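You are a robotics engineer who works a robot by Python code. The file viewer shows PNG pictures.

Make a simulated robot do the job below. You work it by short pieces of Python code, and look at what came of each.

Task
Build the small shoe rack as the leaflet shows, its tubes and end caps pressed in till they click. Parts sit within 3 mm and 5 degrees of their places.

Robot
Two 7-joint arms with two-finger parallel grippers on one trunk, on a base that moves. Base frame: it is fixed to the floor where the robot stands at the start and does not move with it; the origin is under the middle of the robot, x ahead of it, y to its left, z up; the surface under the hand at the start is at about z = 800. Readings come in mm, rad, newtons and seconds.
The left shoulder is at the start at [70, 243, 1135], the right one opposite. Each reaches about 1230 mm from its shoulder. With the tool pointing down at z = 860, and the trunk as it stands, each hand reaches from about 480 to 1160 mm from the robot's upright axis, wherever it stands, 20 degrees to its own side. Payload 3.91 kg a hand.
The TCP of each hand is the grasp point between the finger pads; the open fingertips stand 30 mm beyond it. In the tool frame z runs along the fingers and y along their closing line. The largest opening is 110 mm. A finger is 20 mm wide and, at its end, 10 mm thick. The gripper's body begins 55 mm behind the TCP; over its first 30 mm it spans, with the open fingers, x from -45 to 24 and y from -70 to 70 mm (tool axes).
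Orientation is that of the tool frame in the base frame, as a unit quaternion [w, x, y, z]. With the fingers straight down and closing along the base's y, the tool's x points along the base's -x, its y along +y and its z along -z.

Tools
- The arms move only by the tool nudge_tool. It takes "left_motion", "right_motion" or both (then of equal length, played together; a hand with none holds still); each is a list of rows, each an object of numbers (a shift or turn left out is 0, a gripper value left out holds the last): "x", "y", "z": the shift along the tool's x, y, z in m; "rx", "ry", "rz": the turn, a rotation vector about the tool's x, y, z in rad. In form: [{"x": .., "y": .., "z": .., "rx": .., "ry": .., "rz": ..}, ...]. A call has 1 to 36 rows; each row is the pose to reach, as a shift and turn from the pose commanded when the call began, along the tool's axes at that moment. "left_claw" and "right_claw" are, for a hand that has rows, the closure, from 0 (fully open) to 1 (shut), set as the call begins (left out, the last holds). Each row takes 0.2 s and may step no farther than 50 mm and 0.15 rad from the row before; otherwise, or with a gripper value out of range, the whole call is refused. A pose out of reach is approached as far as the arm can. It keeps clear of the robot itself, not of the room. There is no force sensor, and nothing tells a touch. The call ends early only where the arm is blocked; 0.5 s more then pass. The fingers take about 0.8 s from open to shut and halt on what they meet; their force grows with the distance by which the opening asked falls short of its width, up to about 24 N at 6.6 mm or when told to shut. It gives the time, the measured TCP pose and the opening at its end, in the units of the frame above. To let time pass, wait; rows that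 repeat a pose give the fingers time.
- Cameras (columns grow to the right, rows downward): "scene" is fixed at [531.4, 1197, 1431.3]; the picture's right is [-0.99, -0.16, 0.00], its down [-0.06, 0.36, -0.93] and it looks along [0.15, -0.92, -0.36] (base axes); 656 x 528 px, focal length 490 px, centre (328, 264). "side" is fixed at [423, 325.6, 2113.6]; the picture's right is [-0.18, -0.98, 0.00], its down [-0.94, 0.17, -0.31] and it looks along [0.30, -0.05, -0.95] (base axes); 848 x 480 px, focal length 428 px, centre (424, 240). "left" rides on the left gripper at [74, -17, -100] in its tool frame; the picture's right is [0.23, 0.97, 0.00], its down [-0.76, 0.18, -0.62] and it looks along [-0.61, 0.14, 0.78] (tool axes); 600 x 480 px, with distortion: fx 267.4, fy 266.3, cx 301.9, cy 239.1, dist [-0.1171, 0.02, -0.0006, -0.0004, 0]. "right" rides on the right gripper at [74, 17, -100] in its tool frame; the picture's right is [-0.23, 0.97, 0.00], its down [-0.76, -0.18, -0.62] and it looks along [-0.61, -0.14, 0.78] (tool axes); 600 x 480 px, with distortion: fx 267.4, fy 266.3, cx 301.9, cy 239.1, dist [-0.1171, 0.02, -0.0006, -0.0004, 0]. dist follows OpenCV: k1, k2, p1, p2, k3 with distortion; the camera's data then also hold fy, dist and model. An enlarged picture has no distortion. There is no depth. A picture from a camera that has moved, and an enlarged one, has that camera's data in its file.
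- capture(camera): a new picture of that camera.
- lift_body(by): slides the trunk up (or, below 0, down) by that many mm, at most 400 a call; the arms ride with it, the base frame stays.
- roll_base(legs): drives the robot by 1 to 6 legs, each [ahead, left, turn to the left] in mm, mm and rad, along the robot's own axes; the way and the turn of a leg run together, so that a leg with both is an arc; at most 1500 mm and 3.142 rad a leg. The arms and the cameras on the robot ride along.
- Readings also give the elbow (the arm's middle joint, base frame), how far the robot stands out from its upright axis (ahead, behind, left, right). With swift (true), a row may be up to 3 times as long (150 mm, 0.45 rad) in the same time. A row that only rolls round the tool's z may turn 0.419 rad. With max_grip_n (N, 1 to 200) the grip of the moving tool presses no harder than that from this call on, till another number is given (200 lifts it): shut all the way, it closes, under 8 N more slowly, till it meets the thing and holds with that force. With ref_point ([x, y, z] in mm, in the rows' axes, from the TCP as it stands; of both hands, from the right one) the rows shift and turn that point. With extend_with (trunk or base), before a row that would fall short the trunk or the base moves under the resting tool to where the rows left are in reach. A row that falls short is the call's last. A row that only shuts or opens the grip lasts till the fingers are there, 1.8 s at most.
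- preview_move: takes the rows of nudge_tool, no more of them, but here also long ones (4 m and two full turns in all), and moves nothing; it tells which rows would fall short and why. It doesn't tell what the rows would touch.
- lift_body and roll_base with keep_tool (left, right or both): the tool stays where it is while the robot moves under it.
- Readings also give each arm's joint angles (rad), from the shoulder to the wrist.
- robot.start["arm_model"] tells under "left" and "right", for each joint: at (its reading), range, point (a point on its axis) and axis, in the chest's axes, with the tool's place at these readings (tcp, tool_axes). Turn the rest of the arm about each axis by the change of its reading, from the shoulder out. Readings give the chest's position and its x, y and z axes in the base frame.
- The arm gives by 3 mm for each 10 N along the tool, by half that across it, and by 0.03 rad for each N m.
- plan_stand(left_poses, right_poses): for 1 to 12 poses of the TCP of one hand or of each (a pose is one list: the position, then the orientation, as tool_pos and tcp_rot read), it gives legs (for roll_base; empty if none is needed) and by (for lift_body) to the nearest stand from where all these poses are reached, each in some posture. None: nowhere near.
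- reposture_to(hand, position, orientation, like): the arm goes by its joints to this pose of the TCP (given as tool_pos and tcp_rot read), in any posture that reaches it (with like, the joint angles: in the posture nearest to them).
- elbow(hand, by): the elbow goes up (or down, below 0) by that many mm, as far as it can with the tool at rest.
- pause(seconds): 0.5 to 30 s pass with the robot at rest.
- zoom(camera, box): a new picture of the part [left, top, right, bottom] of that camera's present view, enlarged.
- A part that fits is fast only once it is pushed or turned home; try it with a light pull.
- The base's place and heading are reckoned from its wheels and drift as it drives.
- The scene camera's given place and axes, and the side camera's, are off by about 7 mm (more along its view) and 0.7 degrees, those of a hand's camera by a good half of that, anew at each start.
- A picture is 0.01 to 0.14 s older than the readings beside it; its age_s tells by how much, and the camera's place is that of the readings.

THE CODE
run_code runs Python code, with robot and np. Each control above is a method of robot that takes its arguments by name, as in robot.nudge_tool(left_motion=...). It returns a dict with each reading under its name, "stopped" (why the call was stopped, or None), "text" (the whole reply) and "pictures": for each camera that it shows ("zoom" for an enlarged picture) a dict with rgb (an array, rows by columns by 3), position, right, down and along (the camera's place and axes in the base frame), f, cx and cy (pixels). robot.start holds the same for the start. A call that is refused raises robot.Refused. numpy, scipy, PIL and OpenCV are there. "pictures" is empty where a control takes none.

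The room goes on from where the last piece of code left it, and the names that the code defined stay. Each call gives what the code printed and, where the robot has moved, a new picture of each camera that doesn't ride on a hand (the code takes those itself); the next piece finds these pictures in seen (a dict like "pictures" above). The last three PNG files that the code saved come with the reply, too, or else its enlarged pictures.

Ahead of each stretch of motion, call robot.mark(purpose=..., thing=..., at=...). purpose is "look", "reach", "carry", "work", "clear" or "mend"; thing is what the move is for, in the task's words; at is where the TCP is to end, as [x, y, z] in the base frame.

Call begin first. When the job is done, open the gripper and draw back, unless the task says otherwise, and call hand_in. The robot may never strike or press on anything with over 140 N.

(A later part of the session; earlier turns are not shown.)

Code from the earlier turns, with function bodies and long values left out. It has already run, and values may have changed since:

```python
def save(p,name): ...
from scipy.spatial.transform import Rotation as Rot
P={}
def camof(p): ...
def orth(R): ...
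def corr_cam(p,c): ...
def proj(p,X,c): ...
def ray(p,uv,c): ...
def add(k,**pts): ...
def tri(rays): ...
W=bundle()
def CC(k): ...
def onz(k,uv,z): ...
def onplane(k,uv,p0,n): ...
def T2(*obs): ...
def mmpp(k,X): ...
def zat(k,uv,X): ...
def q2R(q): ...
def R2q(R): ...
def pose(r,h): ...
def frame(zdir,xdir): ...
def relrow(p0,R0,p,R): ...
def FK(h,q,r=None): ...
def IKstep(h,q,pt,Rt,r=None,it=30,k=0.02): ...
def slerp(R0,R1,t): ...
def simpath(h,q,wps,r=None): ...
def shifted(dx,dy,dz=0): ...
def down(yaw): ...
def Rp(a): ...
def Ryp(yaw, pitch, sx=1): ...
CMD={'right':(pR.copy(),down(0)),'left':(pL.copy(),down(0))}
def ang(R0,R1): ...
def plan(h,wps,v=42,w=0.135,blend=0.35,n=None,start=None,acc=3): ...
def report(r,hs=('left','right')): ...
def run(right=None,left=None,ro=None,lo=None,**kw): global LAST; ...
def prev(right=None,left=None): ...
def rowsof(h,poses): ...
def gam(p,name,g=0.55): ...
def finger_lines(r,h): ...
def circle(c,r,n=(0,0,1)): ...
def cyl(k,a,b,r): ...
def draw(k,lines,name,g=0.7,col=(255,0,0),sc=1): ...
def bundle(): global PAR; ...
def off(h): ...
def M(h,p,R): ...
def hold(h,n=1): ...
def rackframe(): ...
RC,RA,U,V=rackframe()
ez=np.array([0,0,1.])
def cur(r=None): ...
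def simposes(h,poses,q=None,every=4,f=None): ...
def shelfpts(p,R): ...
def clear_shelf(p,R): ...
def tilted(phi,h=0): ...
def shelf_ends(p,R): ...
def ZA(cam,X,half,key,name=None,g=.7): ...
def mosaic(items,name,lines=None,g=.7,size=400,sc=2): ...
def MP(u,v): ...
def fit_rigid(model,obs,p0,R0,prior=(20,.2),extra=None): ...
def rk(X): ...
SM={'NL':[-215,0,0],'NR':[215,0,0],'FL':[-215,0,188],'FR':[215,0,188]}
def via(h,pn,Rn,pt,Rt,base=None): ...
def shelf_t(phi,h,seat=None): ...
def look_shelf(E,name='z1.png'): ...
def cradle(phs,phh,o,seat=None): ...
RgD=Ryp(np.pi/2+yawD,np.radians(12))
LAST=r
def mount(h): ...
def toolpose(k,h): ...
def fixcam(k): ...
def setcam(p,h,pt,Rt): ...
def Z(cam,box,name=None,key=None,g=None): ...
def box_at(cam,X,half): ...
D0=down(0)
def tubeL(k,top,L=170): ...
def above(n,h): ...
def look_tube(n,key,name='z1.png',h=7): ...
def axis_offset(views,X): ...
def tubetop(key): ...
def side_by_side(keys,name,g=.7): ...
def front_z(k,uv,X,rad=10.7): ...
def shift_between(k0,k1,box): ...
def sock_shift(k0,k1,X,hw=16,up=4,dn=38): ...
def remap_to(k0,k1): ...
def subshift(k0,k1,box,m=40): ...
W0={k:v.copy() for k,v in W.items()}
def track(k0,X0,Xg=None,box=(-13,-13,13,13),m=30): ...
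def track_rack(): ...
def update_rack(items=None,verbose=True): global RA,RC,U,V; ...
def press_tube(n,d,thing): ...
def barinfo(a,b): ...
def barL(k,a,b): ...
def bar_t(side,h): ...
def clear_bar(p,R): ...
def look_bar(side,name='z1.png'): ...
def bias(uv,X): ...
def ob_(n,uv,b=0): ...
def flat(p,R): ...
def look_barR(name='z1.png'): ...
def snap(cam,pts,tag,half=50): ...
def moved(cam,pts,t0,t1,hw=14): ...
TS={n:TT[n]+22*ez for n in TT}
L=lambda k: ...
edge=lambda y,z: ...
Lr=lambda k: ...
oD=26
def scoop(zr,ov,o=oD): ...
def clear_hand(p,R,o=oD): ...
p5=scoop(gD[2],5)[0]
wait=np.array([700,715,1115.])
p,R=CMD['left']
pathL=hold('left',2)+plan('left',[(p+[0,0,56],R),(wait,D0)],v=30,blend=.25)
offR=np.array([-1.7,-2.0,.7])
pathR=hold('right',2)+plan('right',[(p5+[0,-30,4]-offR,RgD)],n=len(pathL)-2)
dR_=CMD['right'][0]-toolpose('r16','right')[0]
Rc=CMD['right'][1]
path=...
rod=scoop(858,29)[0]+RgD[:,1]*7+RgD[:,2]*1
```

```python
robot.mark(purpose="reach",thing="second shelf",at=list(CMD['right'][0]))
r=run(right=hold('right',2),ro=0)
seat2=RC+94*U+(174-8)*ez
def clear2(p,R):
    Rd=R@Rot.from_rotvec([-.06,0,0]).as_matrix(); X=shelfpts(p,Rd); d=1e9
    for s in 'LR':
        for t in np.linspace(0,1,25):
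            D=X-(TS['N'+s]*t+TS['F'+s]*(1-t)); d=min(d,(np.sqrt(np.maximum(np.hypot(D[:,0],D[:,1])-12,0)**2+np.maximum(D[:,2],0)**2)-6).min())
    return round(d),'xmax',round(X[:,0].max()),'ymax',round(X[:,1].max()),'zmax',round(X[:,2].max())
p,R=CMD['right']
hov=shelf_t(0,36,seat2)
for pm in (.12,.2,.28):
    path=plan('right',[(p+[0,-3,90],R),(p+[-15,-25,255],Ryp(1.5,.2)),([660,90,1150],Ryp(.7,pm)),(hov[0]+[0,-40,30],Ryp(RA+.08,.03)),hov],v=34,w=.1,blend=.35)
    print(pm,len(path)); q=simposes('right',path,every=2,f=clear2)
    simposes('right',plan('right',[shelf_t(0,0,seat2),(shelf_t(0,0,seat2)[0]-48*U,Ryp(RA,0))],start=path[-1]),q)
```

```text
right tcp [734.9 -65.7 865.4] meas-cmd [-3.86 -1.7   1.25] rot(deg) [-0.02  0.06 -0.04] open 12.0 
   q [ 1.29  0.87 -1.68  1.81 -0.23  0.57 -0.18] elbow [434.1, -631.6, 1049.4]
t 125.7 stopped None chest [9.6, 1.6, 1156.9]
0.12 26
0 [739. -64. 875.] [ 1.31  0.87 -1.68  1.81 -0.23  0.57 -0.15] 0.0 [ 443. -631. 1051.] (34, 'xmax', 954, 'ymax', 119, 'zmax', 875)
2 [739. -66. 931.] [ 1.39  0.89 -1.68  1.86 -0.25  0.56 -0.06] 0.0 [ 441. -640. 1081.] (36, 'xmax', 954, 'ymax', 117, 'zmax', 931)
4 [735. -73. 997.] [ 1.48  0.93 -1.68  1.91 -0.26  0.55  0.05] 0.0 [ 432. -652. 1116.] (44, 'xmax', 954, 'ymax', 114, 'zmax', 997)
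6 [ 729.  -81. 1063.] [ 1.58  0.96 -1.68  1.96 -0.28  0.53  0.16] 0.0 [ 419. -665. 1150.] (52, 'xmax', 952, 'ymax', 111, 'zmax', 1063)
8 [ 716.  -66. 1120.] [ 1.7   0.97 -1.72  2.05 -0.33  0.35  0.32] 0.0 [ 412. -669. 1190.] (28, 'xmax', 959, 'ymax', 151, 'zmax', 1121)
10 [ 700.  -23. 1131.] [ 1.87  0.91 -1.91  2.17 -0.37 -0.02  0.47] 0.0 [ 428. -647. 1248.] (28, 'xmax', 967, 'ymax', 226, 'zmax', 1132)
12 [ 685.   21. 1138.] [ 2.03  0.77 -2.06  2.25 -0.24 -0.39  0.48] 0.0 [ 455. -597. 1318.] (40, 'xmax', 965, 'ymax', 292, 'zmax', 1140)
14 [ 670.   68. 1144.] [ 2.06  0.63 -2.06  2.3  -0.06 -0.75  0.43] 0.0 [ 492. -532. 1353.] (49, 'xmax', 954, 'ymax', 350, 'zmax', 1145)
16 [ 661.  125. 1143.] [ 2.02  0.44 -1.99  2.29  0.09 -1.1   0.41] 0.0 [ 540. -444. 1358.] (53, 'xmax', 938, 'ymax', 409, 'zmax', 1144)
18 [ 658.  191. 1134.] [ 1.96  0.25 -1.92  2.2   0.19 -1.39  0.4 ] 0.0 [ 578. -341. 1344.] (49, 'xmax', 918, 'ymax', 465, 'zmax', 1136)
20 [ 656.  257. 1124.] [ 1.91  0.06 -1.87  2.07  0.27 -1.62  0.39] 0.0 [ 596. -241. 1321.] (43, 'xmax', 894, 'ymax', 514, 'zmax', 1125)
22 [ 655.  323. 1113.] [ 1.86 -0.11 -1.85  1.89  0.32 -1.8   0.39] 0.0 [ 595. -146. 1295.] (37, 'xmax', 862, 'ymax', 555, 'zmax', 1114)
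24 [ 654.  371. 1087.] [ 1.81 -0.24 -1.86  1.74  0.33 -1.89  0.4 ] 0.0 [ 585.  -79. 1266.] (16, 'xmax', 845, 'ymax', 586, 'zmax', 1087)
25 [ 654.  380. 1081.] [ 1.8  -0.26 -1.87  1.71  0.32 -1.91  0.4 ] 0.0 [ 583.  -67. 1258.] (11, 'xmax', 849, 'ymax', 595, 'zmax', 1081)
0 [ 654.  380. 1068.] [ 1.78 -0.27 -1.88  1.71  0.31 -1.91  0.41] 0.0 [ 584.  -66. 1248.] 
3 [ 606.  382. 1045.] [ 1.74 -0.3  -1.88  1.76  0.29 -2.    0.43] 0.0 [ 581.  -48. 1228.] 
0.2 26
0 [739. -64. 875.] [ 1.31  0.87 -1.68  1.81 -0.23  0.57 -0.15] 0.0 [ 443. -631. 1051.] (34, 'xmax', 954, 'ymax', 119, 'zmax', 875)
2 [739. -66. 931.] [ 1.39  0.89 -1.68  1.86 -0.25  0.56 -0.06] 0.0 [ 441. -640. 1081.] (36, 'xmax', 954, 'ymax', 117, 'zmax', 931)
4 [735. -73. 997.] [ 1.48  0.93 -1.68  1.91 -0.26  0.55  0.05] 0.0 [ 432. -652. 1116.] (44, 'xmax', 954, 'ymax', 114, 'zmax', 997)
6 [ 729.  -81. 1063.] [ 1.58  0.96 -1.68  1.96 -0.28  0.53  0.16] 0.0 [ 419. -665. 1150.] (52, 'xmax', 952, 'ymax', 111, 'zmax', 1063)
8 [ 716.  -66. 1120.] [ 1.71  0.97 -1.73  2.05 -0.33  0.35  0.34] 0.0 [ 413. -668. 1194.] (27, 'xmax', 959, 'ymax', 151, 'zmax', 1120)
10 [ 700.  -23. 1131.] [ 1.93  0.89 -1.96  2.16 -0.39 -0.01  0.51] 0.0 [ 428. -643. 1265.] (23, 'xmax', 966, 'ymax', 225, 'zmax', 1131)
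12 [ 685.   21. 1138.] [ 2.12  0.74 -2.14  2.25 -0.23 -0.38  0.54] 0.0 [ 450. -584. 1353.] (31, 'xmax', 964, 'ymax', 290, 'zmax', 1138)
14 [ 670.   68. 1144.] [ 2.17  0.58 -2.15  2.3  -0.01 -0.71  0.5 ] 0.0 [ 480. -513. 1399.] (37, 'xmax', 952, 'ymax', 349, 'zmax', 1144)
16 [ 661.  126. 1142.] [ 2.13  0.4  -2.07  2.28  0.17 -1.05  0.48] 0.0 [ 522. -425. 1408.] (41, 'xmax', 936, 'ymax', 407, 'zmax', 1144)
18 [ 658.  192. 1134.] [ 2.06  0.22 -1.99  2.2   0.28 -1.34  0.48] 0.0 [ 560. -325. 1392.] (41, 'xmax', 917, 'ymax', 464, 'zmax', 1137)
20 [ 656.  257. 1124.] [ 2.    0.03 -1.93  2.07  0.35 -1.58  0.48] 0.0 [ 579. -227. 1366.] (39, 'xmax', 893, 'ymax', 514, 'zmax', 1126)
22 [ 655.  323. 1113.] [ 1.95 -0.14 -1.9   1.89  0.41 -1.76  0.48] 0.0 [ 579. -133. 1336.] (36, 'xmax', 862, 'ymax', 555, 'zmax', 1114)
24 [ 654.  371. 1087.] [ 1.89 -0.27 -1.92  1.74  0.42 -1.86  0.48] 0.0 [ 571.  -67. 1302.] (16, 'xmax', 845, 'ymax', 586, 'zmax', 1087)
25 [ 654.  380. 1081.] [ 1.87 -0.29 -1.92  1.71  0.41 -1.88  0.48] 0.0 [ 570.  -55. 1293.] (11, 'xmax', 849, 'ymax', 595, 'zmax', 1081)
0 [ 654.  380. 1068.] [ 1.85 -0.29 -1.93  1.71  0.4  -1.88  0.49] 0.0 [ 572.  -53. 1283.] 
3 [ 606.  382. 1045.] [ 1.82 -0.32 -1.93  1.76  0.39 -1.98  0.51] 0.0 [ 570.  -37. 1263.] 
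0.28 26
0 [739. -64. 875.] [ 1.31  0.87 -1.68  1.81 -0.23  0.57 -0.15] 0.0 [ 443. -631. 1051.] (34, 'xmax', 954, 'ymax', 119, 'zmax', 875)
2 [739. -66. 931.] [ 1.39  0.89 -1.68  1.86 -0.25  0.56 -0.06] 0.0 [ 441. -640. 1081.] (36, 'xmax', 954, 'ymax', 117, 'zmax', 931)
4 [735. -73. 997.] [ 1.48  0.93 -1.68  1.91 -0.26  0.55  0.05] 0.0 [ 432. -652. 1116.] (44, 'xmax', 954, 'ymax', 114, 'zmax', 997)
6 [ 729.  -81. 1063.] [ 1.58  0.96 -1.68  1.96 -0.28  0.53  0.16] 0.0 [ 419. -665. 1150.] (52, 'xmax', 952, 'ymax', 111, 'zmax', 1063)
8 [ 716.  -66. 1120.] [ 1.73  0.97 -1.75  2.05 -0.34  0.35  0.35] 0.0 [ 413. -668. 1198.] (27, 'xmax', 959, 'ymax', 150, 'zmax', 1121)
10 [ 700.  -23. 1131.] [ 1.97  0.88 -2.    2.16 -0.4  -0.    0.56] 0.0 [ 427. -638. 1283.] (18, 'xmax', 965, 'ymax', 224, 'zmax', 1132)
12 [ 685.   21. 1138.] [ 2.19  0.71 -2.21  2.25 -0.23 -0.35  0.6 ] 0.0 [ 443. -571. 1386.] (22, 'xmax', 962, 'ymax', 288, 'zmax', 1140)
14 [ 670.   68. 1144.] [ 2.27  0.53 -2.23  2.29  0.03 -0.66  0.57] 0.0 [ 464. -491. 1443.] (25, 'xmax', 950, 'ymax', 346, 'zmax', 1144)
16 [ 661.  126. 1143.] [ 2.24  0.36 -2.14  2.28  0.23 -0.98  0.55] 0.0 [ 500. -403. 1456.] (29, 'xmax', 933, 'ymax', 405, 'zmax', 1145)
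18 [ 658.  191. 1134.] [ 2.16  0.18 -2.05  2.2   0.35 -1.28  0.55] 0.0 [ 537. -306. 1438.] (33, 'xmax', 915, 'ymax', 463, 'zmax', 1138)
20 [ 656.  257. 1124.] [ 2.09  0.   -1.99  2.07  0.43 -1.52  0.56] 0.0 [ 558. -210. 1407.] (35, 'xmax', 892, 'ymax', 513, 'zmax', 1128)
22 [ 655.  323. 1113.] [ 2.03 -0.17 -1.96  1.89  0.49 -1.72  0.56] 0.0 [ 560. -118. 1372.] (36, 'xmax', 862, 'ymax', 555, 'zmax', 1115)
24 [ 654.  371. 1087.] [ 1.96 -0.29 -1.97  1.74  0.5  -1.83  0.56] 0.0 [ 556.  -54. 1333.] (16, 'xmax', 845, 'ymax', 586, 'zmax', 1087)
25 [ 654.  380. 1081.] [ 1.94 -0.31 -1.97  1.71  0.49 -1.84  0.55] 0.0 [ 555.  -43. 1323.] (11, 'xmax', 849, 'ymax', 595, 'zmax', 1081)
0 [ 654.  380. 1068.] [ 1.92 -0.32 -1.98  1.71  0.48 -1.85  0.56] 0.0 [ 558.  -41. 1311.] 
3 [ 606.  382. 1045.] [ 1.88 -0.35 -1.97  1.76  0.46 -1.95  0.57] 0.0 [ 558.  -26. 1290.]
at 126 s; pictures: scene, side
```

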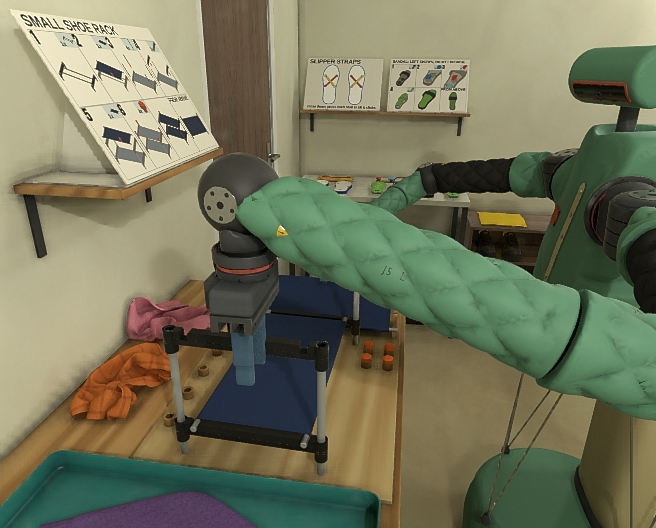

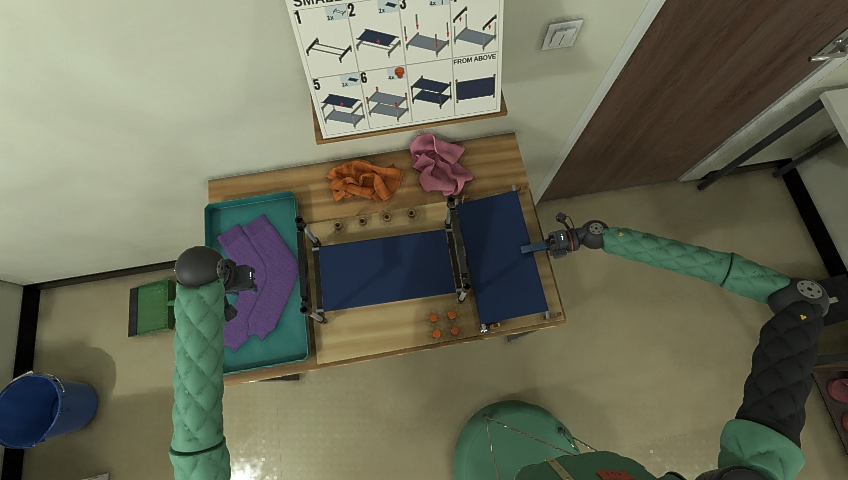

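```python
hov=shelf_t(0,38,seat2)
path=plan('right',[(p+[0,-3,90],R),(p+[-15,-25,262],Ryp(1.5,.16)),([660,90,1152],Ryp(.7,.17)),(hov[0]+[0,-40,30],Ryp(RA+.08,.03)),hov],v=34,w=.1,blend=.35)
print([clear2(*x)[0] for x in path]); prev(right=path)
robot.mark(purpose="carry",thing="second shelf",at=list(hov[0]))
r=run(right=path)
pT,RT=pose(LAST,'right')
E=shelf_ends(pT+RT[:,2],RT@Rot.from_rotvec([-.04,0,0]).as_matrix())
look_shelf(E)
```

```text
[34, 34, 36, 38, 43, 48, 50, 47, 36, 32, 35, 38, 41, 43, 46, 47, 48, 47, 46, 44, 43, 41, 39, 29, 18, 13]
every row is in reach
right tcp [ 652.   379.8 1084.7] meas-cmd [-2.16 -0.41  1.93] rot(deg) [ 0.01  0.34 -0.27] open 11.9 
   q [ 1.9  -0.27 -1.92  1.73  0.43 -1.88  0.5 ] elbow [560.7, -60.9, 1308.4]
t 131.4 stopped None chest [9.4, 8.4, 1155.9]
at 131 s; pictures: scene, side, z1.png
```

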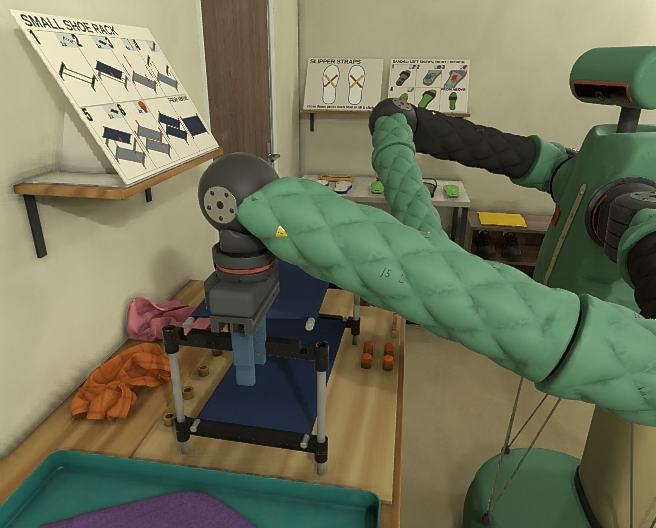

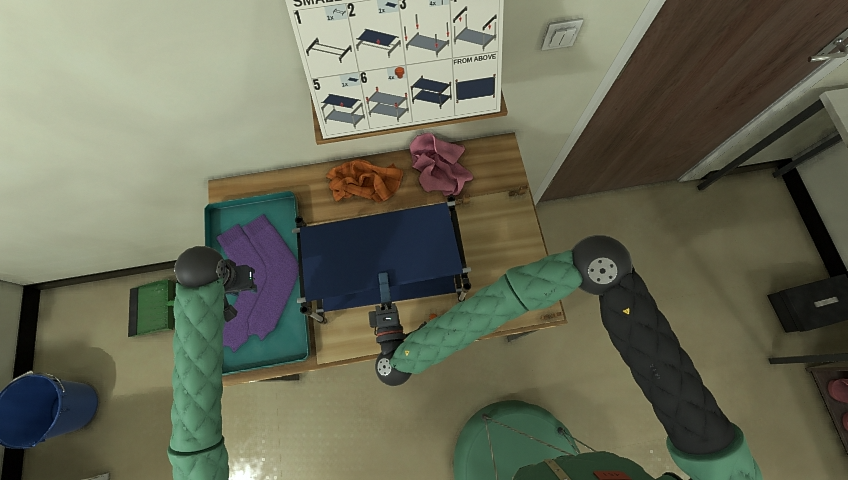

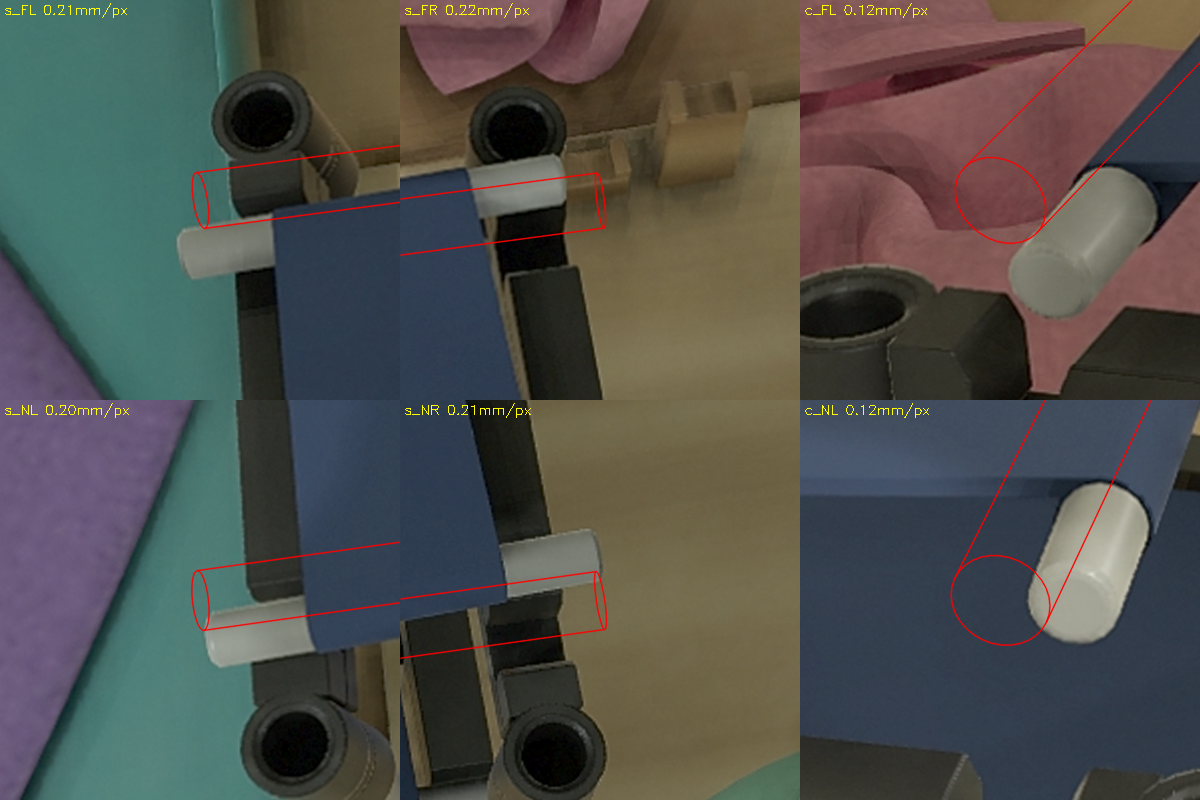

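```python
ob=[(n,*MP(*uv)) for n,uv in [('FL',(184,254)),('FR',(560,181)),('FL',(1050,278)),('NL',(213,639)),('NR',(594,556)),('NL',(1074,602))]]
ps,Rs=fit_rigid(SM,ob,pT,RT,extra=lambda p,R:[Rot.from_matrix(RT.T@R).as_rotvec()[2]/.01])
print('in tool',RT.T@(ps-pT),np.degrees(Rot.from_matrix(RT.T@Rs).as_rotvec()))
for n in SM: print(n,rk(ps+Rs@np.array(SM[n],float))-174*ez)
for n,uv in [('FL',(261,117)),('FR',(517,132)),('NL',(295,746)),('NR',(554,755))]: print(n,rk(onz(*MP(*uv),TS[n][2])))
```

```text
resid mm [-0.37 -0.15 -0.05  0.11 -0.05  0.14 -0.05  0.17  0.65 -0.02 -0.18  0.06  0.16]
in tool [1.79 2.02 1.92] [-4.22 -2.47  0.31]
NL [-102.46  212.57   31.43]
NR [ -86.04 -217.11   28.36]
FL [ 84.81 219.83  16.49]
FR [ 101.22 -209.84   13.42]
FL [120.48 205.57 174.  ]
FR [ 119.86 -204.32  173.98]
NL [-120.02  205.54  174.  ]
NR [-120.55 -204.57  174.01]
at 131 s; pictures: none, as the robot has not moved
```

```python
seat2v=seat2+.5*V
phs=np.arcsin(-Rs[2,2]); print(np.degrees(phs))
def st2(h):
    p_,R_=shelf_t(phs,h,seat2v); return p_,R_@Rot.from_rotvec([0,0,np.radians(.15)]).as_matrix()
w1=via('right',ps,Rs,*st2(16)); w2=via('right',ps,Rs,*st2(0)); w3=(w2[0]-188*np.sin(phs)*ez-.6*U+.5*ez,w2[1])
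print(np.degrees(Rot.from_matrix(w1[1]@CMD['right'][1].T).as_rotvec()),w1[0],w3[0])
path=plan('right',[w1,w2,w3],v=5,w=.015,blend=.15); print(np.array([x[0] for x in path])); prev(right=path)
robot.mark(purpose="carry",thing="second shelf",at=list(w3[0]))
r=run(right=path)
look_shelf(shelf_ends(*shelf_t(0,0,seat2v)))
```

```text
4.5579519727431705
[-0.26  0.   -2.2 ] [ 655.17  382.94 1075.8 ] [ 654.57  382.96 1045.36]
[[ 654.28  380.54 1081.92]
 [ 654.53  381.21 1080.2 ]
 [ 654.9   382.22 1077.64]
 [ 655.17  382.94 1073.85]
 [ 655.17  382.94 1069.1 ]
 [ 655.17  382.94 1064.35]
 [ 655.14  382.94 1059.6 ]
 [ 654.96  382.94 1054.85]
 [ 654.77  382.95 1050.11]
 [ 654.64  382.95 1046.95]
 [ 654.57  382.96 1045.36]]
every row is in reach
right tcp [ 652.8  381.5 1046.2] meas-cmd [-1.77 -1.46  0.84] rot(deg) [-0.16 -0.51  0.15] open 12.0 
   q [ 1.84 -0.31 -1.96  1.69  0.4  -1.92  0.52] elbow [559.5, -48.3, 1279.7]
t 133.9 stopped None chest [9.3, 8.3, 1155.9]
at 134 s; pictures: scene, side, z1.png
```

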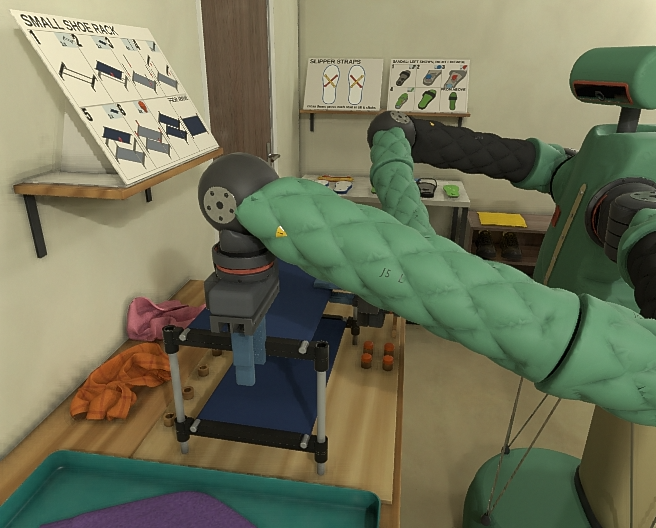

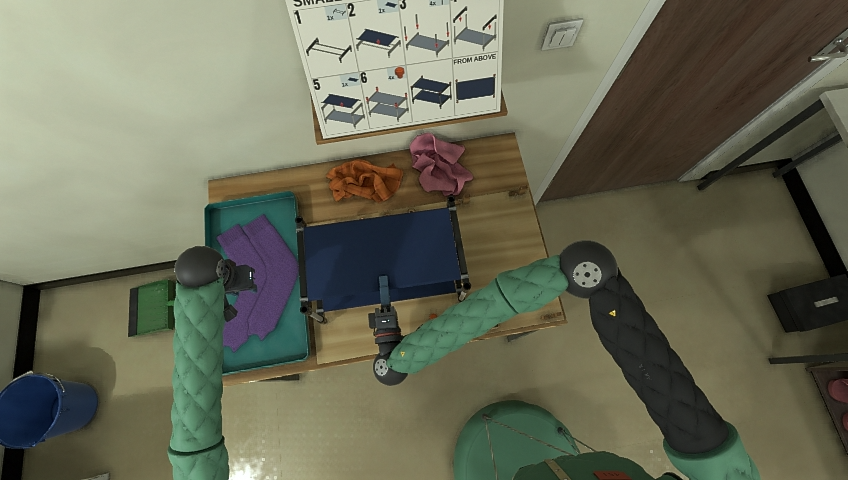

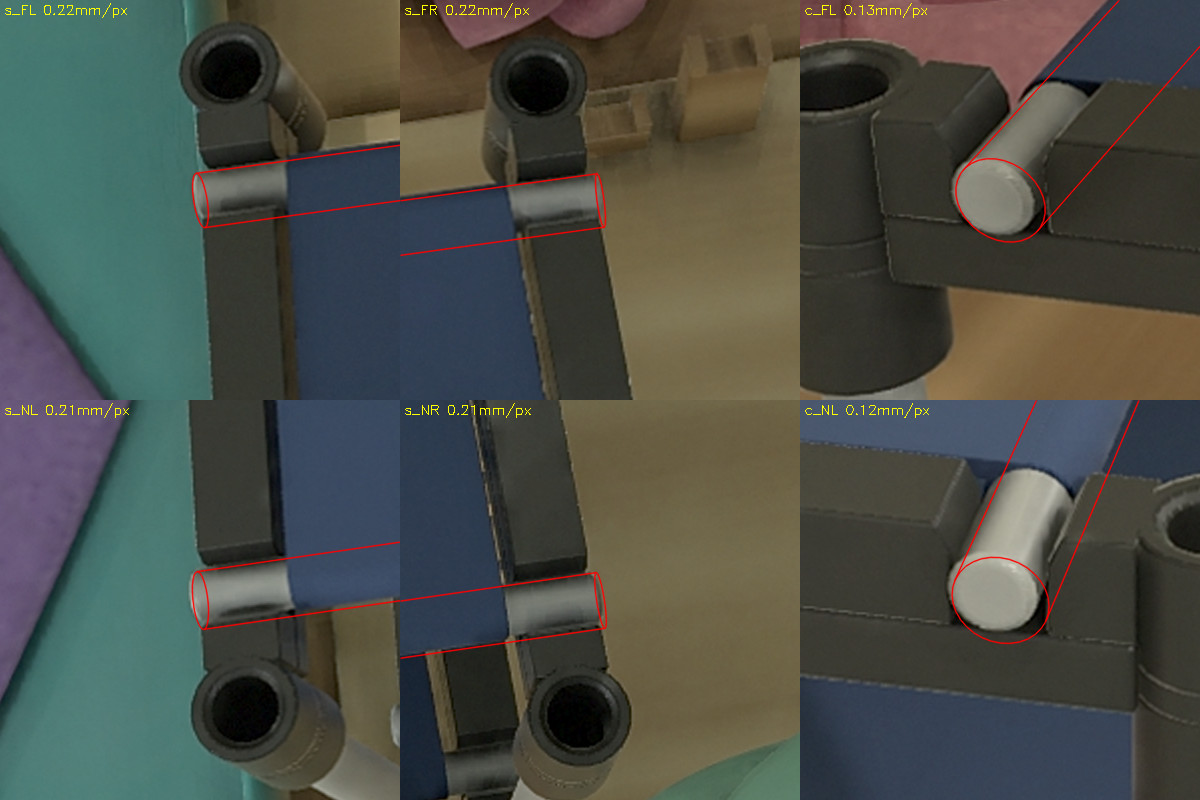

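```python
p,R=CMD['right']
park=np.array([540,25,1070.])
path=hold('right',2)+plan('right',[(p+[-58,-4,0],Ryp(RA+.06,0)),([548,230,1055],Ryp(.3,0)),(park,Ryp(.52,0))],v=36,blend=.3)
simposes('right',path,every=1); prev(right=path)
robot.mark(purpose="clear",thing="second shelf",at=list(park))
r=run(right=path,ro=44)
look_shelf(shelf_ends(*shelf_t(0,0,seat2v)))
P['r14']=robot.capture(camera='right')['pictures']['right']; save(P['r14'],'z2.png')
```

```text
0 [ 655.  383. 1045.] [ 1.83 -0.31 -1.96  1.69  0.4  -1.91  0.51] 0.0 [ 572.  -39. 1269.] 
1 [ 655.  383. 1045.] [ 1.83 -0.3  -1.95  1.69  0.4  -1.92  0.5 ] 0.0 [ 573.  -40. 1267.] 
2 [ 643.  382. 1045.] [ 1.82 -0.3  -1.95  1.72  0.39 -1.93  0.5 ] 0.0 [ 574.  -42. 1266.] 
3 [ 620.  381. 1045.] [ 1.83 -0.3  -1.94  1.77  0.37 -1.94  0.51] 0.0 [ 574.  -43. 1268.] 
4 [ 592.  365. 1046.] [ 1.84 -0.27 -1.93  1.87  0.35 -1.95  0.53] 0.0 [ 577.  -56. 1275.] 
5 [ 581.  332. 1048.] [ 1.86 -0.21 -1.95  1.97  0.32 -1.93  0.54] 0.0 [ 584.  -87. 1286.] 
6 [ 570.  299. 1051.] [ 1.87 -0.15 -1.96  2.07  0.28 -1.92  0.56] 0.0 [ 590. -119. 1297.] 
7 [ 560.  266. 1053.] [ 1.89 -0.09 -1.98  2.17  0.23 -1.9   0.57] 0.0 [ 593. -151. 1306.] 
8 [ 552.  232. 1055.] [ 1.9  -0.03 -2.    2.26  0.18 -1.87  0.58] 0.0 [ 595. -186. 1314.] 
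9 [ 547.  198. 1057.] [ 1.92  0.04 -2.03  2.33  0.13 -1.84  0.58] 0.0 [ 595. -224. 1321.] 
10 [ 545.  163. 1060.] [ 1.93  0.12 -2.05  2.4   0.07 -1.8   0.57] 0.0 [ 593. -266. 1325.] 
11 [ 544.  129. 1062.] [ 1.94  0.2  -2.09  2.46  0.01 -1.76  0.56] 0.0 [ 588. -311. 1327.] 
12 [ 543.   94. 1065.] [ 1.94  0.29 -2.12  2.51 -0.06 -1.7   0.55] 1.8 [ 578. -361. 1326.] 
13 [ 541.   60. 1067.] [ 1.95  0.4  -2.15  2.51 -0.14 -1.62  0.52] 28.7 [ 562. -417. 1323.] 
14 [ 540.   37. 1069.] [ 1.94  0.48 -2.17  2.51 -0.19 -1.55  0.5 ] 45.7 [ 547. -459. 1314.] 
15 [ 540.   25. 1070.] [ 1.93  0.54 -2.16  2.51 -0.22 -1.51  0.47] 53.8 [ 537. -485. 1302.] 
right hand would fall short: row 14, 15, 16 (row 14: joint 4 at its end (1 is at the shoulder); short by 26.0 mm and 0.035 rad; the last pose is in reach with the trunk moved by 150.0 mm; with extend_with the robot looks for a place from which the rows are in reach)
right tcp [ 541.2   83.6 1067.2] meas-cmd [ 1.2 58.6 -2.8] rot(deg) [ 0.05  0.25 -3.56] open 44.1 
   q [ 2.07  0.24 -2.23  2.53 -0.04 -1.68  0.7 ] elbow [547.2, -341.6, 1390.7]
t 138.0 stopped None chest [9.7, 5.2, 1157.4]
at 138 s; pictures: scene, side, z1.png, z2.png
```

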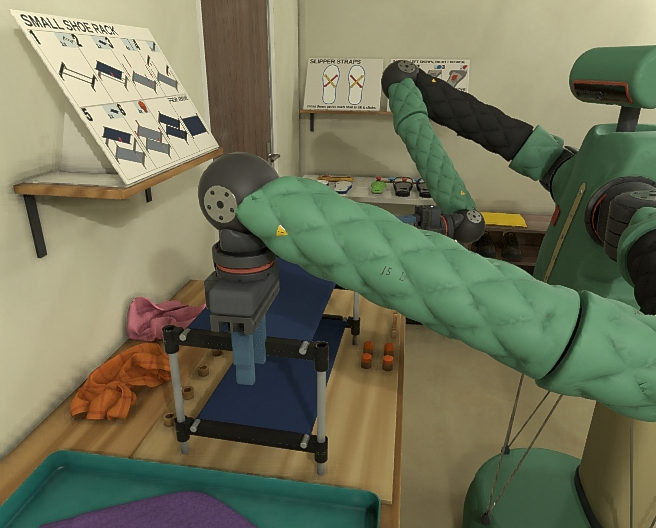

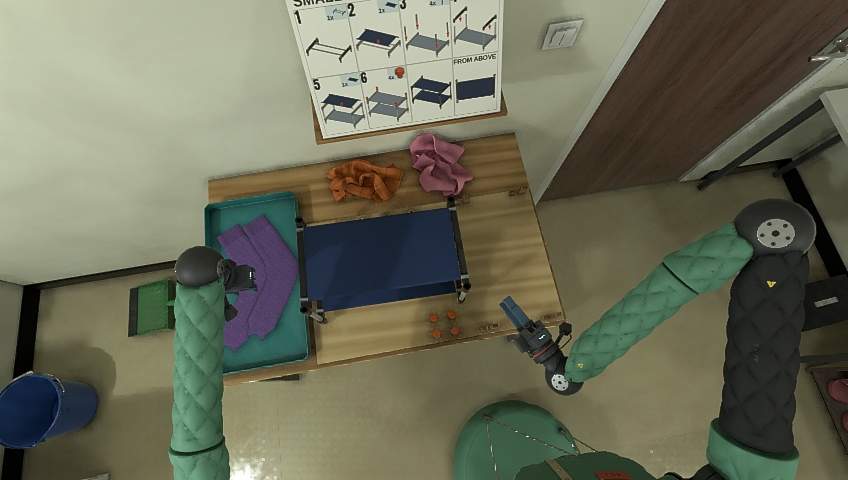

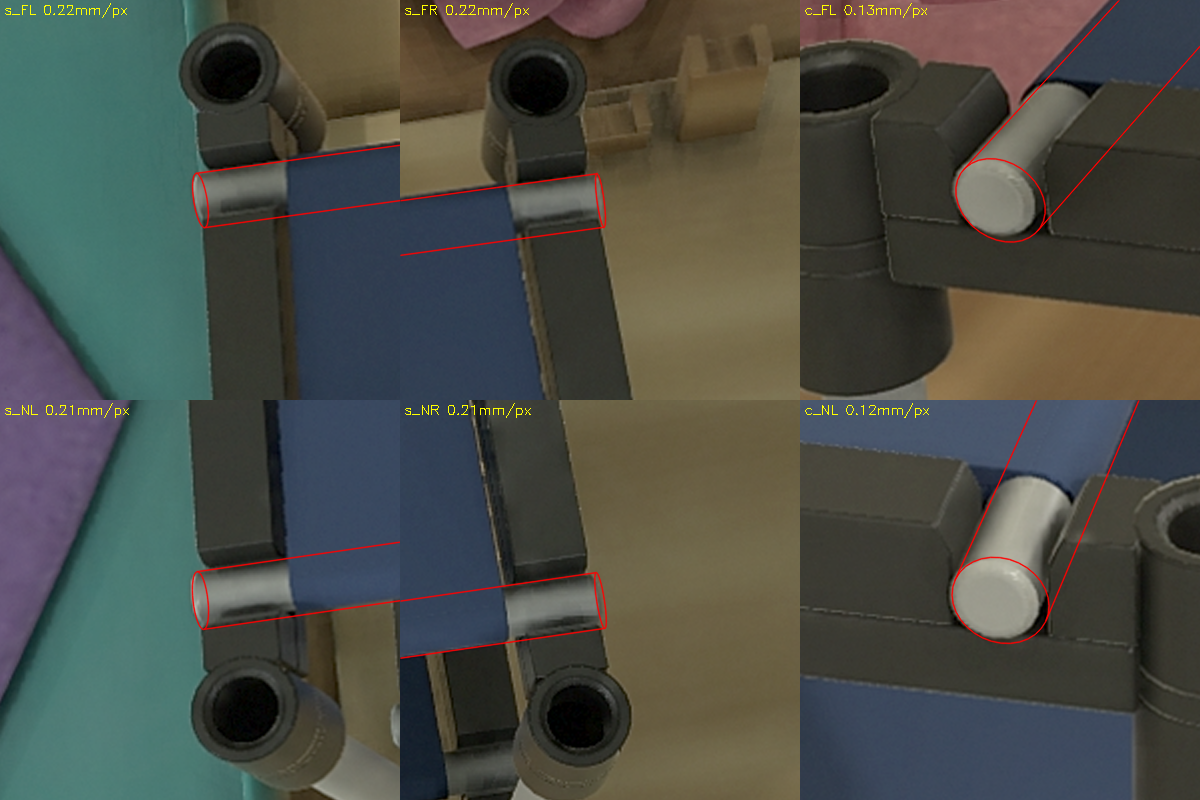

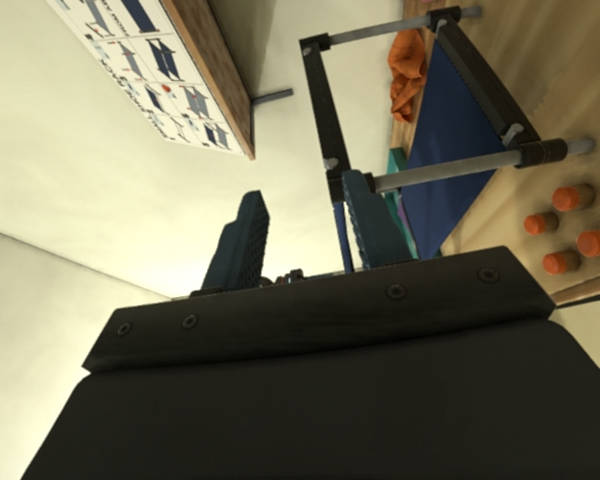

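```python
print(r['text'][:600])
pm_,Rm_r=pose(LAST,'right'); CMD['right']=(pm_+[1.7,1,-1],Rm_r)
def Dt(t): return frame([np.sin(t),0,-np.cos(t)],[-1,0,0])
ZTIP=826.0
def capgrasp(n,t): R=Dt(t); return np.r_[W[n][:2],ZTIP]-30*R[:,2],R
for n,k in [('C1','s2'),('C2','s2'),('C3','s2'),('C4','s2')]: print(n,track(k,W0[n],box=(-14,-14,14,14)))
g,Rg=capgrasp('C3',0)
pathL=plan('left',[([565,480,1110],D0),([538,285,935],D0),(g+[0,0,30],D0),(g,Rg)],v=36,blend=.35)
simposes('left',pathL,every=1)
pathR=plan('right',[([640,0,1070],Ryp(.9,0))],v=20,w=.06); simposes('right',pathR)
pathR=pathR+[pathR[-1]]*(len(pathL)-len(pathR))
prev(left=pathL,right=pathR)
```

```text
time: 138.0
left_tool_pos: [699.9, 712.6, 1113.9]
left_tcp_rot: [-0.001, 0.003, 1.0, 0.0]
left_opening: 34.6
left_joint angles: [1.499, 1.361, -1.187, 1.564, 1.548, -1.88, 0.19]
left_elbow: [218.0, 763.9, 1161.3]
right_tool_pos: [541.2, 83.6, 1067.2]
right_tcp_rot: [-0.6, 0.601, -0.375, 0.372]
right_opening: 44.1
right_joint angles: [2.07, 0.237, -2.227, 2.529, -0.04, -1.684, 0.696]
right_elbow: [547.2, -341.6, 1390.7]
right hand out of reach, approached as far as the arm can: row 14 (row 14: joint 4 at its end (1 is at the shoulder); short by 24.0 mm and 0.017 rad)
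right joints allow a turn a
C1 (array([-0.2 , -0.03,  0.  ]), 0.85)
C2 (array([-0.25,  0.02,  0.  ]), 0.74)
C3 (array([-0.08,  0.06,  0.  ]), 0.84)
C4 (array([-0.12,  0.02,  0.  ]), 0.77)
0 [ 694.  705. 1115.] [ 1.5   1.38 -1.2   1.59  1.56 -1.87  0.22] 0.0 [ 220.  770. 1158.] 
1 [ 682.  684. 1114.] [ 1.5   1.39 -1.21  1.66  1.58 -1.87  0.26] 0.0 [ 212.  773. 1159.] 
2 [ 664.  653. 1114.] [ 1.51  1.41 -1.22  1.74  1.61 -1.86  0.34] 0.0 [ 201.  775. 1160.] 
3 [ 647.  622. 1113.] [ 1.51  1.43 -1.22  1.83  1.64 -1.86  0.41] 0.0 [ 192.  777. 1160.] 
4 [ 629.  591. 1112.] [ 1.52  1.44 -1.22  1.9   1.66 -1.85  0.48] 0.0 [ 186.  778. 1161.] 
5 [ 611.  560. 1112.] [ 1.53  1.45 -1.23  1.98  1.69 -1.85  0.55] 0.0 [ 183.  779. 1162.] 
6 [ 594.  529. 1109.] [ 1.53  1.45 -1.23  2.05  1.71 -1.84  0.62] 0.0 [ 183.  779. 1162.] 
7 [ 580.  497. 1101.] [ 1.53  1.44 -1.24  2.12  1.72 -1.82  0.7 ] 0.0 [ 186.  778. 1162.] 
8 [ 568.  466. 1087.] [ 1.52  1.43 -1.25  2.18  1.72 -1.8   0.77] 0.0 [ 193.  777. 1160.] 
9 [ 560.  437. 1069.] [ 1.51  1.41 -1.27  2.23  1.71 -1.76  0.84] 0.0 [ 205.  774. 1158.] 
10 [ 555.  409. 1046.] [ 1.49  1.38 -1.3   2.27  1.69 -1.73  0.9 ] 0.0 [ 219.  771. 1153.] 
11 [ 552.  383. 1023.] [ 1.47  1.35 -1.33  2.3   1.65 -1.7   0.96] 0.0 [ 236.  766. 1148.] 
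12 [548. 356. 999.] [ 1.45  1.31 -1.36  2.33  1.62 -1.66  1.02] 0.0 [ 255.  760. 1141.] 
13 [544. 330. 975.] [ 1.43  1.27 -1.39  2.35  1.57 -1.64  1.08] 0.0 [ 277.  752. 1133.] 
14 [541. 303. 951.] [ 1.41  1.22 -1.42  2.37  1.53 -1.61  1.14] 0.0 [ 299.  742. 1124.] 
15 [538. 281. 924.] [ 1.38  1.17 -1.45  2.37  1.48 -1.58  1.19] 0.0 [ 320.  731. 1112.] 
16 [539. 266. 891.] [ 1.34  1.14 -1.49  2.36  1.41 -1.55  1.22] 0.0 [ 334.  723. 1098.] 
17 [539. 264. 868.] [ 1.31  1.13 -1.51  2.35  1.37 -1.52  1.22] 0.0 [ 336.  720. 1089.] 
18 [539. 264. 856.] [ 1.3   1.13 -1.53  2.35  1.35 -1.51  1.22] 0.0 [ 336.  720. 1085.] 
0 [ 547.   81. 1066.] [ 2.05  0.27 -2.22  2.51 -0.06 -1.65  0.67] 7.1 [ 561. -354. 1377.] 
4 [ 591.   42. 1068.] [ 2.    0.55 -2.24  2.49 -0.33 -1.23  0.59] 0.0 [ 523. -494. 1333.] 
8 [ 636.    4. 1070.] [ 1.91  0.79 -2.16  2.39 -0.55 -0.76  0.61] 0.0 [ 467. -600. 1269.] 
9 [ 640.    0. 1070.] [ 1.88  0.81 -2.13  2.38 -0.56 -0.71  0.6 ] 0.0 [ 462. -609. 1257.] 
every row is in reach
at 138 s; pictures: scene, side, 372_zoom.png, 373_zoom.png, 374_zoom.png
```

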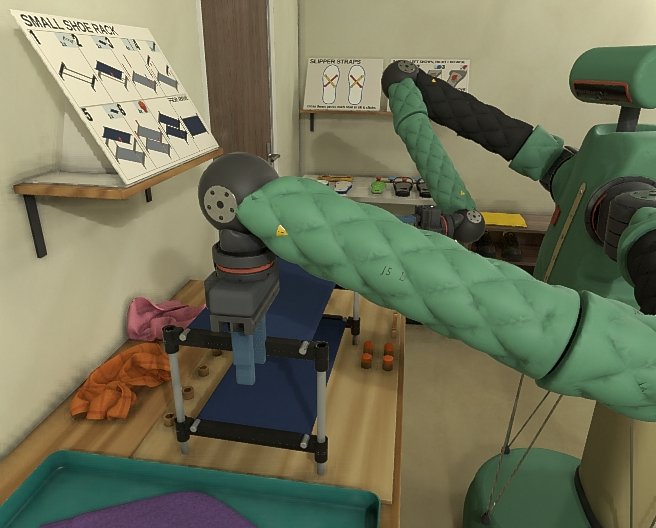

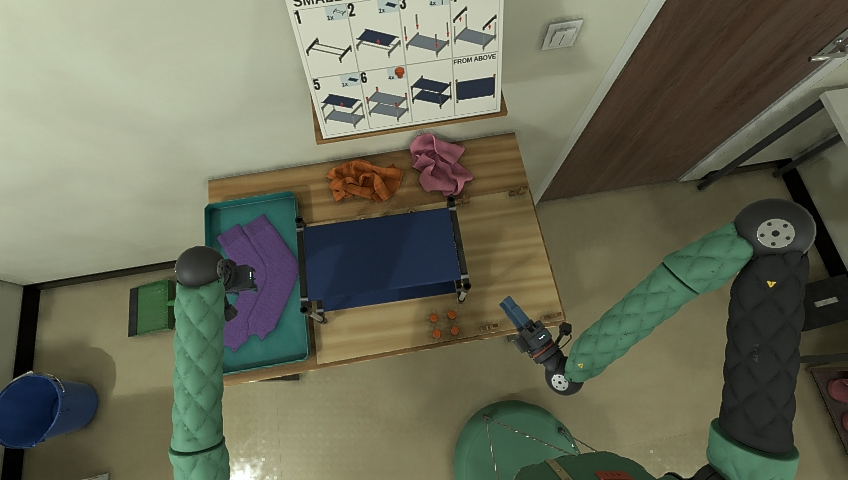

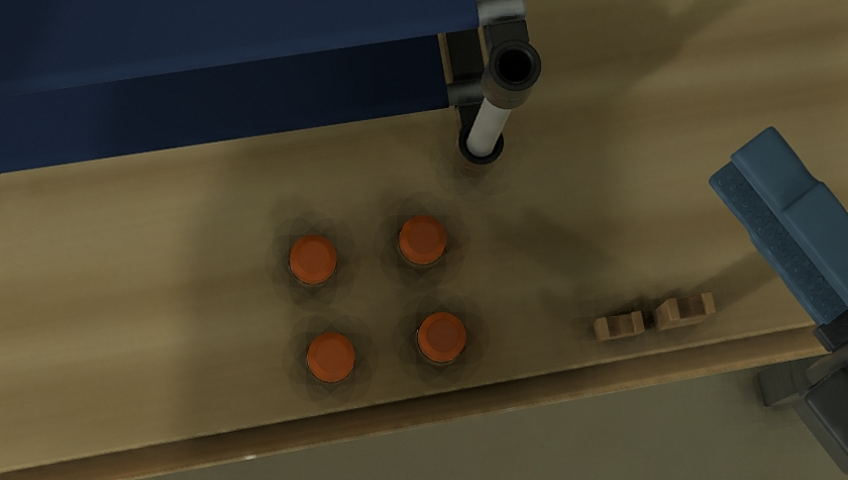

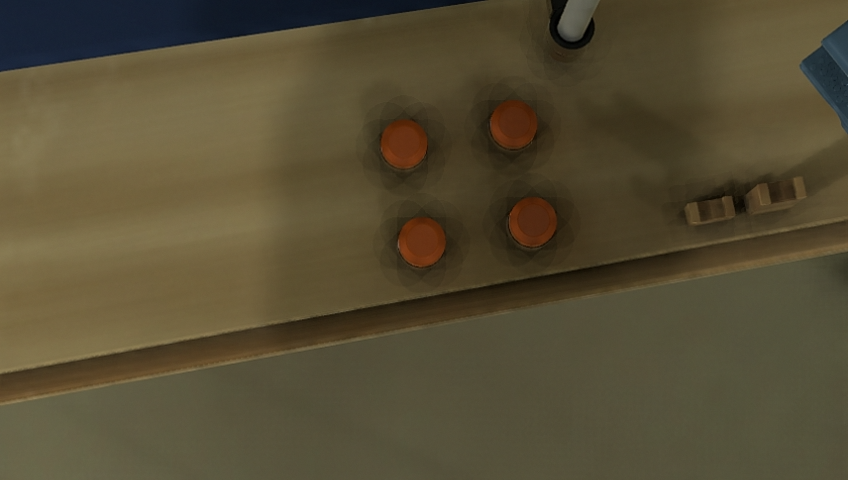

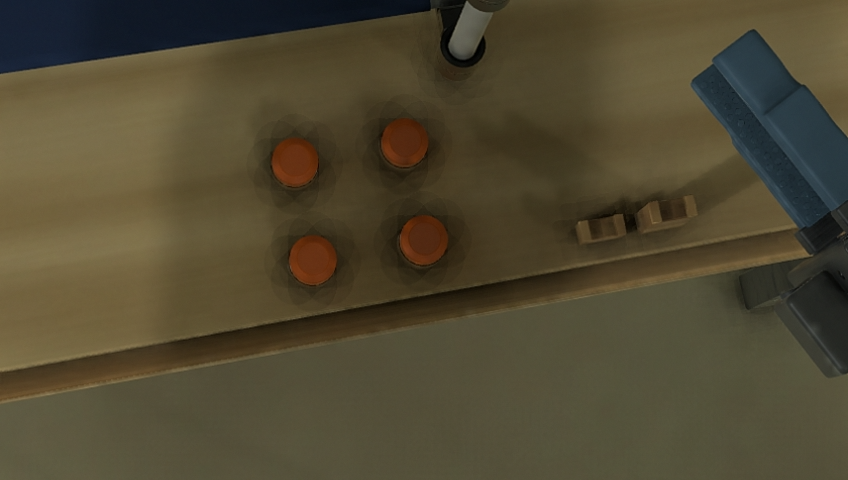

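```python
robot.mark(purpose="reach",thing="end cap 1",at=list(g))
r=run(left=pathL,right=pathR,lo=40,ro=80)
def capL(X): return [circle(X,8.7),circle(X-3*ez,11.5),circle(X-11*ez,11.5)]
def look_capgrasp(n):
    Z('left',[235,135,375,247],None,'lg'); ZA('scene',W[n],54,'cg')
    fl=finger_lines({**LAST,'left_tool_pos':toolpose('lg','left')[0],'left_tcp_rot':R2q(toolpose('lg','left')[1])},'left')
    draw('lg',capL(W[n])+fl,'z1.png'); mosaic([('cg',W[n])],'z2.png',capL(W[n])+fl,size=500)
    print('tool',toolpose('lg','left')[0])
look_capgrasp('C3')
```

```text
right tcp [ 637.8   -2.9 1070.3] meas-cmd [-2.2 -2.9  0.3] rot(deg) [-0.05 -0.15  0.13] open 79.8 
   q [ 1.92  0.8  -2.15  2.38 -0.57 -0.73  0.62] elbow [453.0, -610.4, 1273.2]
left tcp [538.4 264.2 856. ] meas-cmd [-1.02  0.35  0.  ] rot(deg) [-0.11  0.11  0.23] open 40.3 
   q [ 1.2   1.13 -1.41  2.35  1.34 -1.55  1.21] elbow [317.2, 717.5, 1068.7]
t 142.8 stopped None chest [10.0, 1.4, 1156.4]
lg cam vs tcp reading [ 0.46 -0.73  2.35] [ 0.    0.05 -0.1 ]
tool [538.63 263.83 857.17]
at 143 s; pictures: scene, side, z1.png, z2.png
```

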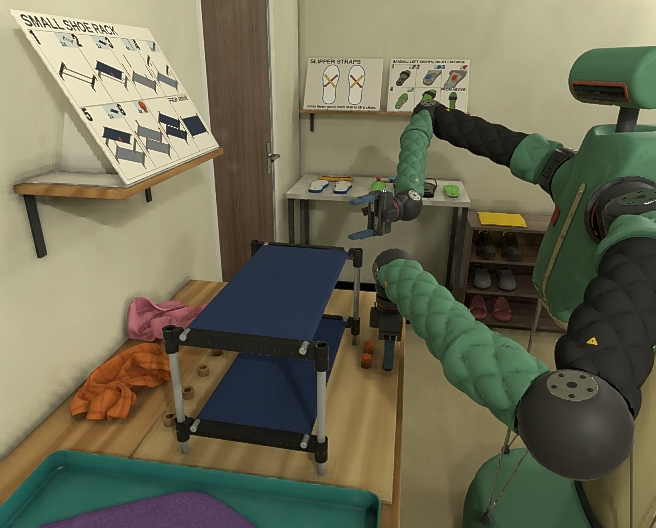

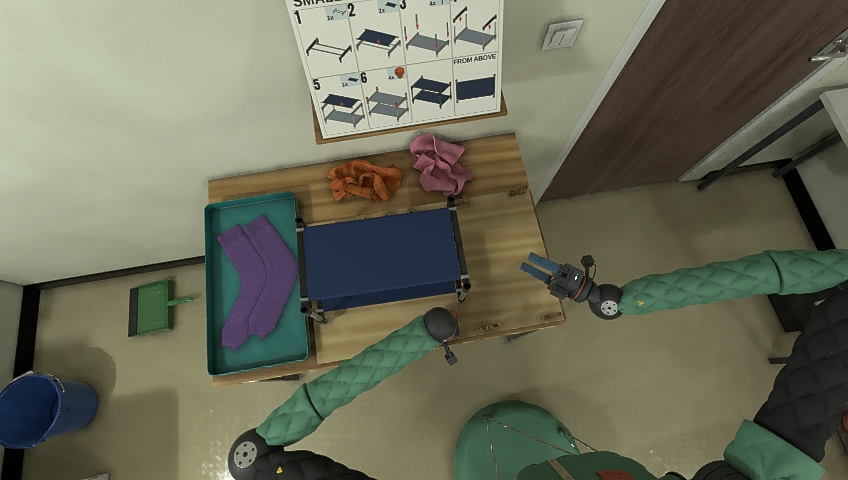

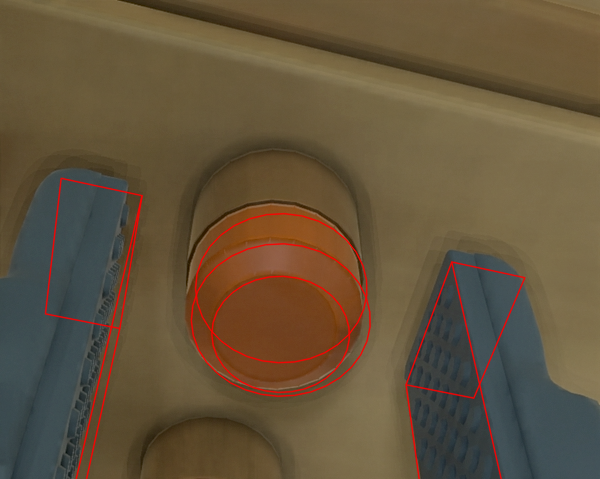

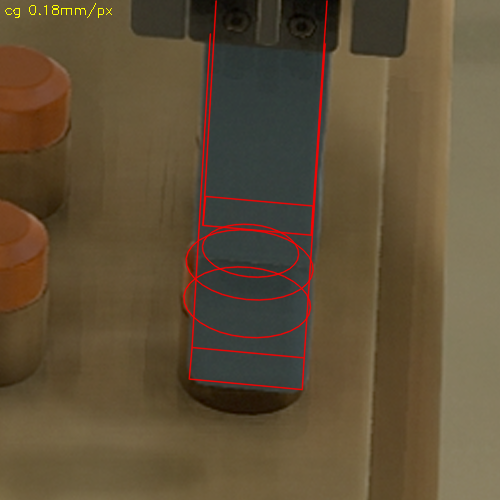

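```python
update_rack([('c1','BNL',(-13,6,13,45)),('c2','BFL',(-13,6,13,45))])
TS={n:W['B'+n]+174*ez for n in ['FL','FR','NL','NR']}
robot.mark(purpose="reach",thing="end cap 1",at=list(g))
r=run(left=hold('left',2),lo=0)
Z('left',[235,135,375,247],None,'lk0')
CAPH=ZTIP-824.5  # head's underside below the fingertip line
def cap_t(n,t,h): R=Dt(t); return TS[n]+(CAPH+h)*ez-30*R[:,2],R
a,Ra=cap_t('NL',0,21)
path=plan('left',[(g+[0,0,45],D0),([555,420,1080],D0),(a+[-22,-30,14],D0),(a,Ra)],v=36,blend=.35)
print(np.array([x[0] for x in path]).round())
robot.mark(purpose="carry",thing="end cap 1",at=list(a))
r=run(left=path)
def look_cap(n,name='z1.png',right=False):
    X=TS[n]+10*ez
    Z('left',[235,115,375,227],None,'lc'); ZA('scene',X,54,'cc'); it=[('lc',X),('cc',X)]
    if right: ZA('right',X,50,'rc'); it.append(('rc',X))
    mosaic(it,name,None,size=600,sc=2 ,g=.6)
look_cap('NL')
```

```text
c1 BNL [1.97 1.23 0.  ] 0.96
c2 BFL [ 1.9  -0.13  0.  ] 0.98
rack [748.18 377.52 878.77] -1.6955711336247865
left tcp [538.6 264.1 856.4] meas-cmd [-0.82  0.25  0.4 ] rot(deg) [-0.23  0.23  0.23] open 21.4 
   q [ 1.2   1.13 -1.41  2.34  1.34 -1.55  1.21] elbow [317.2, 717.5, 1068.7]
t 143.8 stopped None chest [10.1, 1.4, 1156.4]
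lk0 cam vs tcp reading [ 0.45 -0.74  2.34] [ 0.05  0.01 -0.1 ]
[[ 539.  264.  867.]
 [ 539.  264.  890.]
 [ 541.  279.  919.]
 [ 543.  301.  944.]
 [ 545.  323.  969.]
 [ 548.  345.  994.]
 [ 550.  367. 1019.]
 [ 552.  389. 1045.]
 [ 557.  414. 1067.]
 [ 565.  442. 1084.]
 [ 576.  471. 1095.]
 [ 589.  501. 1103.]
 [ 601.  531. 1112.]
 [ 616.  560. 1116.]
 [ 628.  578. 1109.]
 [ 634.  586. 1105.]]
left tcp [ 634.2  588.1 1106.7] meas-cmd [0.21 2.03 1.42] rot(deg) [-0.23  0.23  0.23] open 21.4 
   q [ 1.47  1.42 -1.18  1.89  1.65 -1.85  0.48] elbow [183.9, 772.0, 1158.7]
t 147.7 stopped None chest [8.9, 2.0, 1154.5]
lc cam vs tcp reading [ 0.51 -0.28  0.31] [-0.02  0.02 -0.03]
at 148 s; pictures: scene, side, z1.png
```

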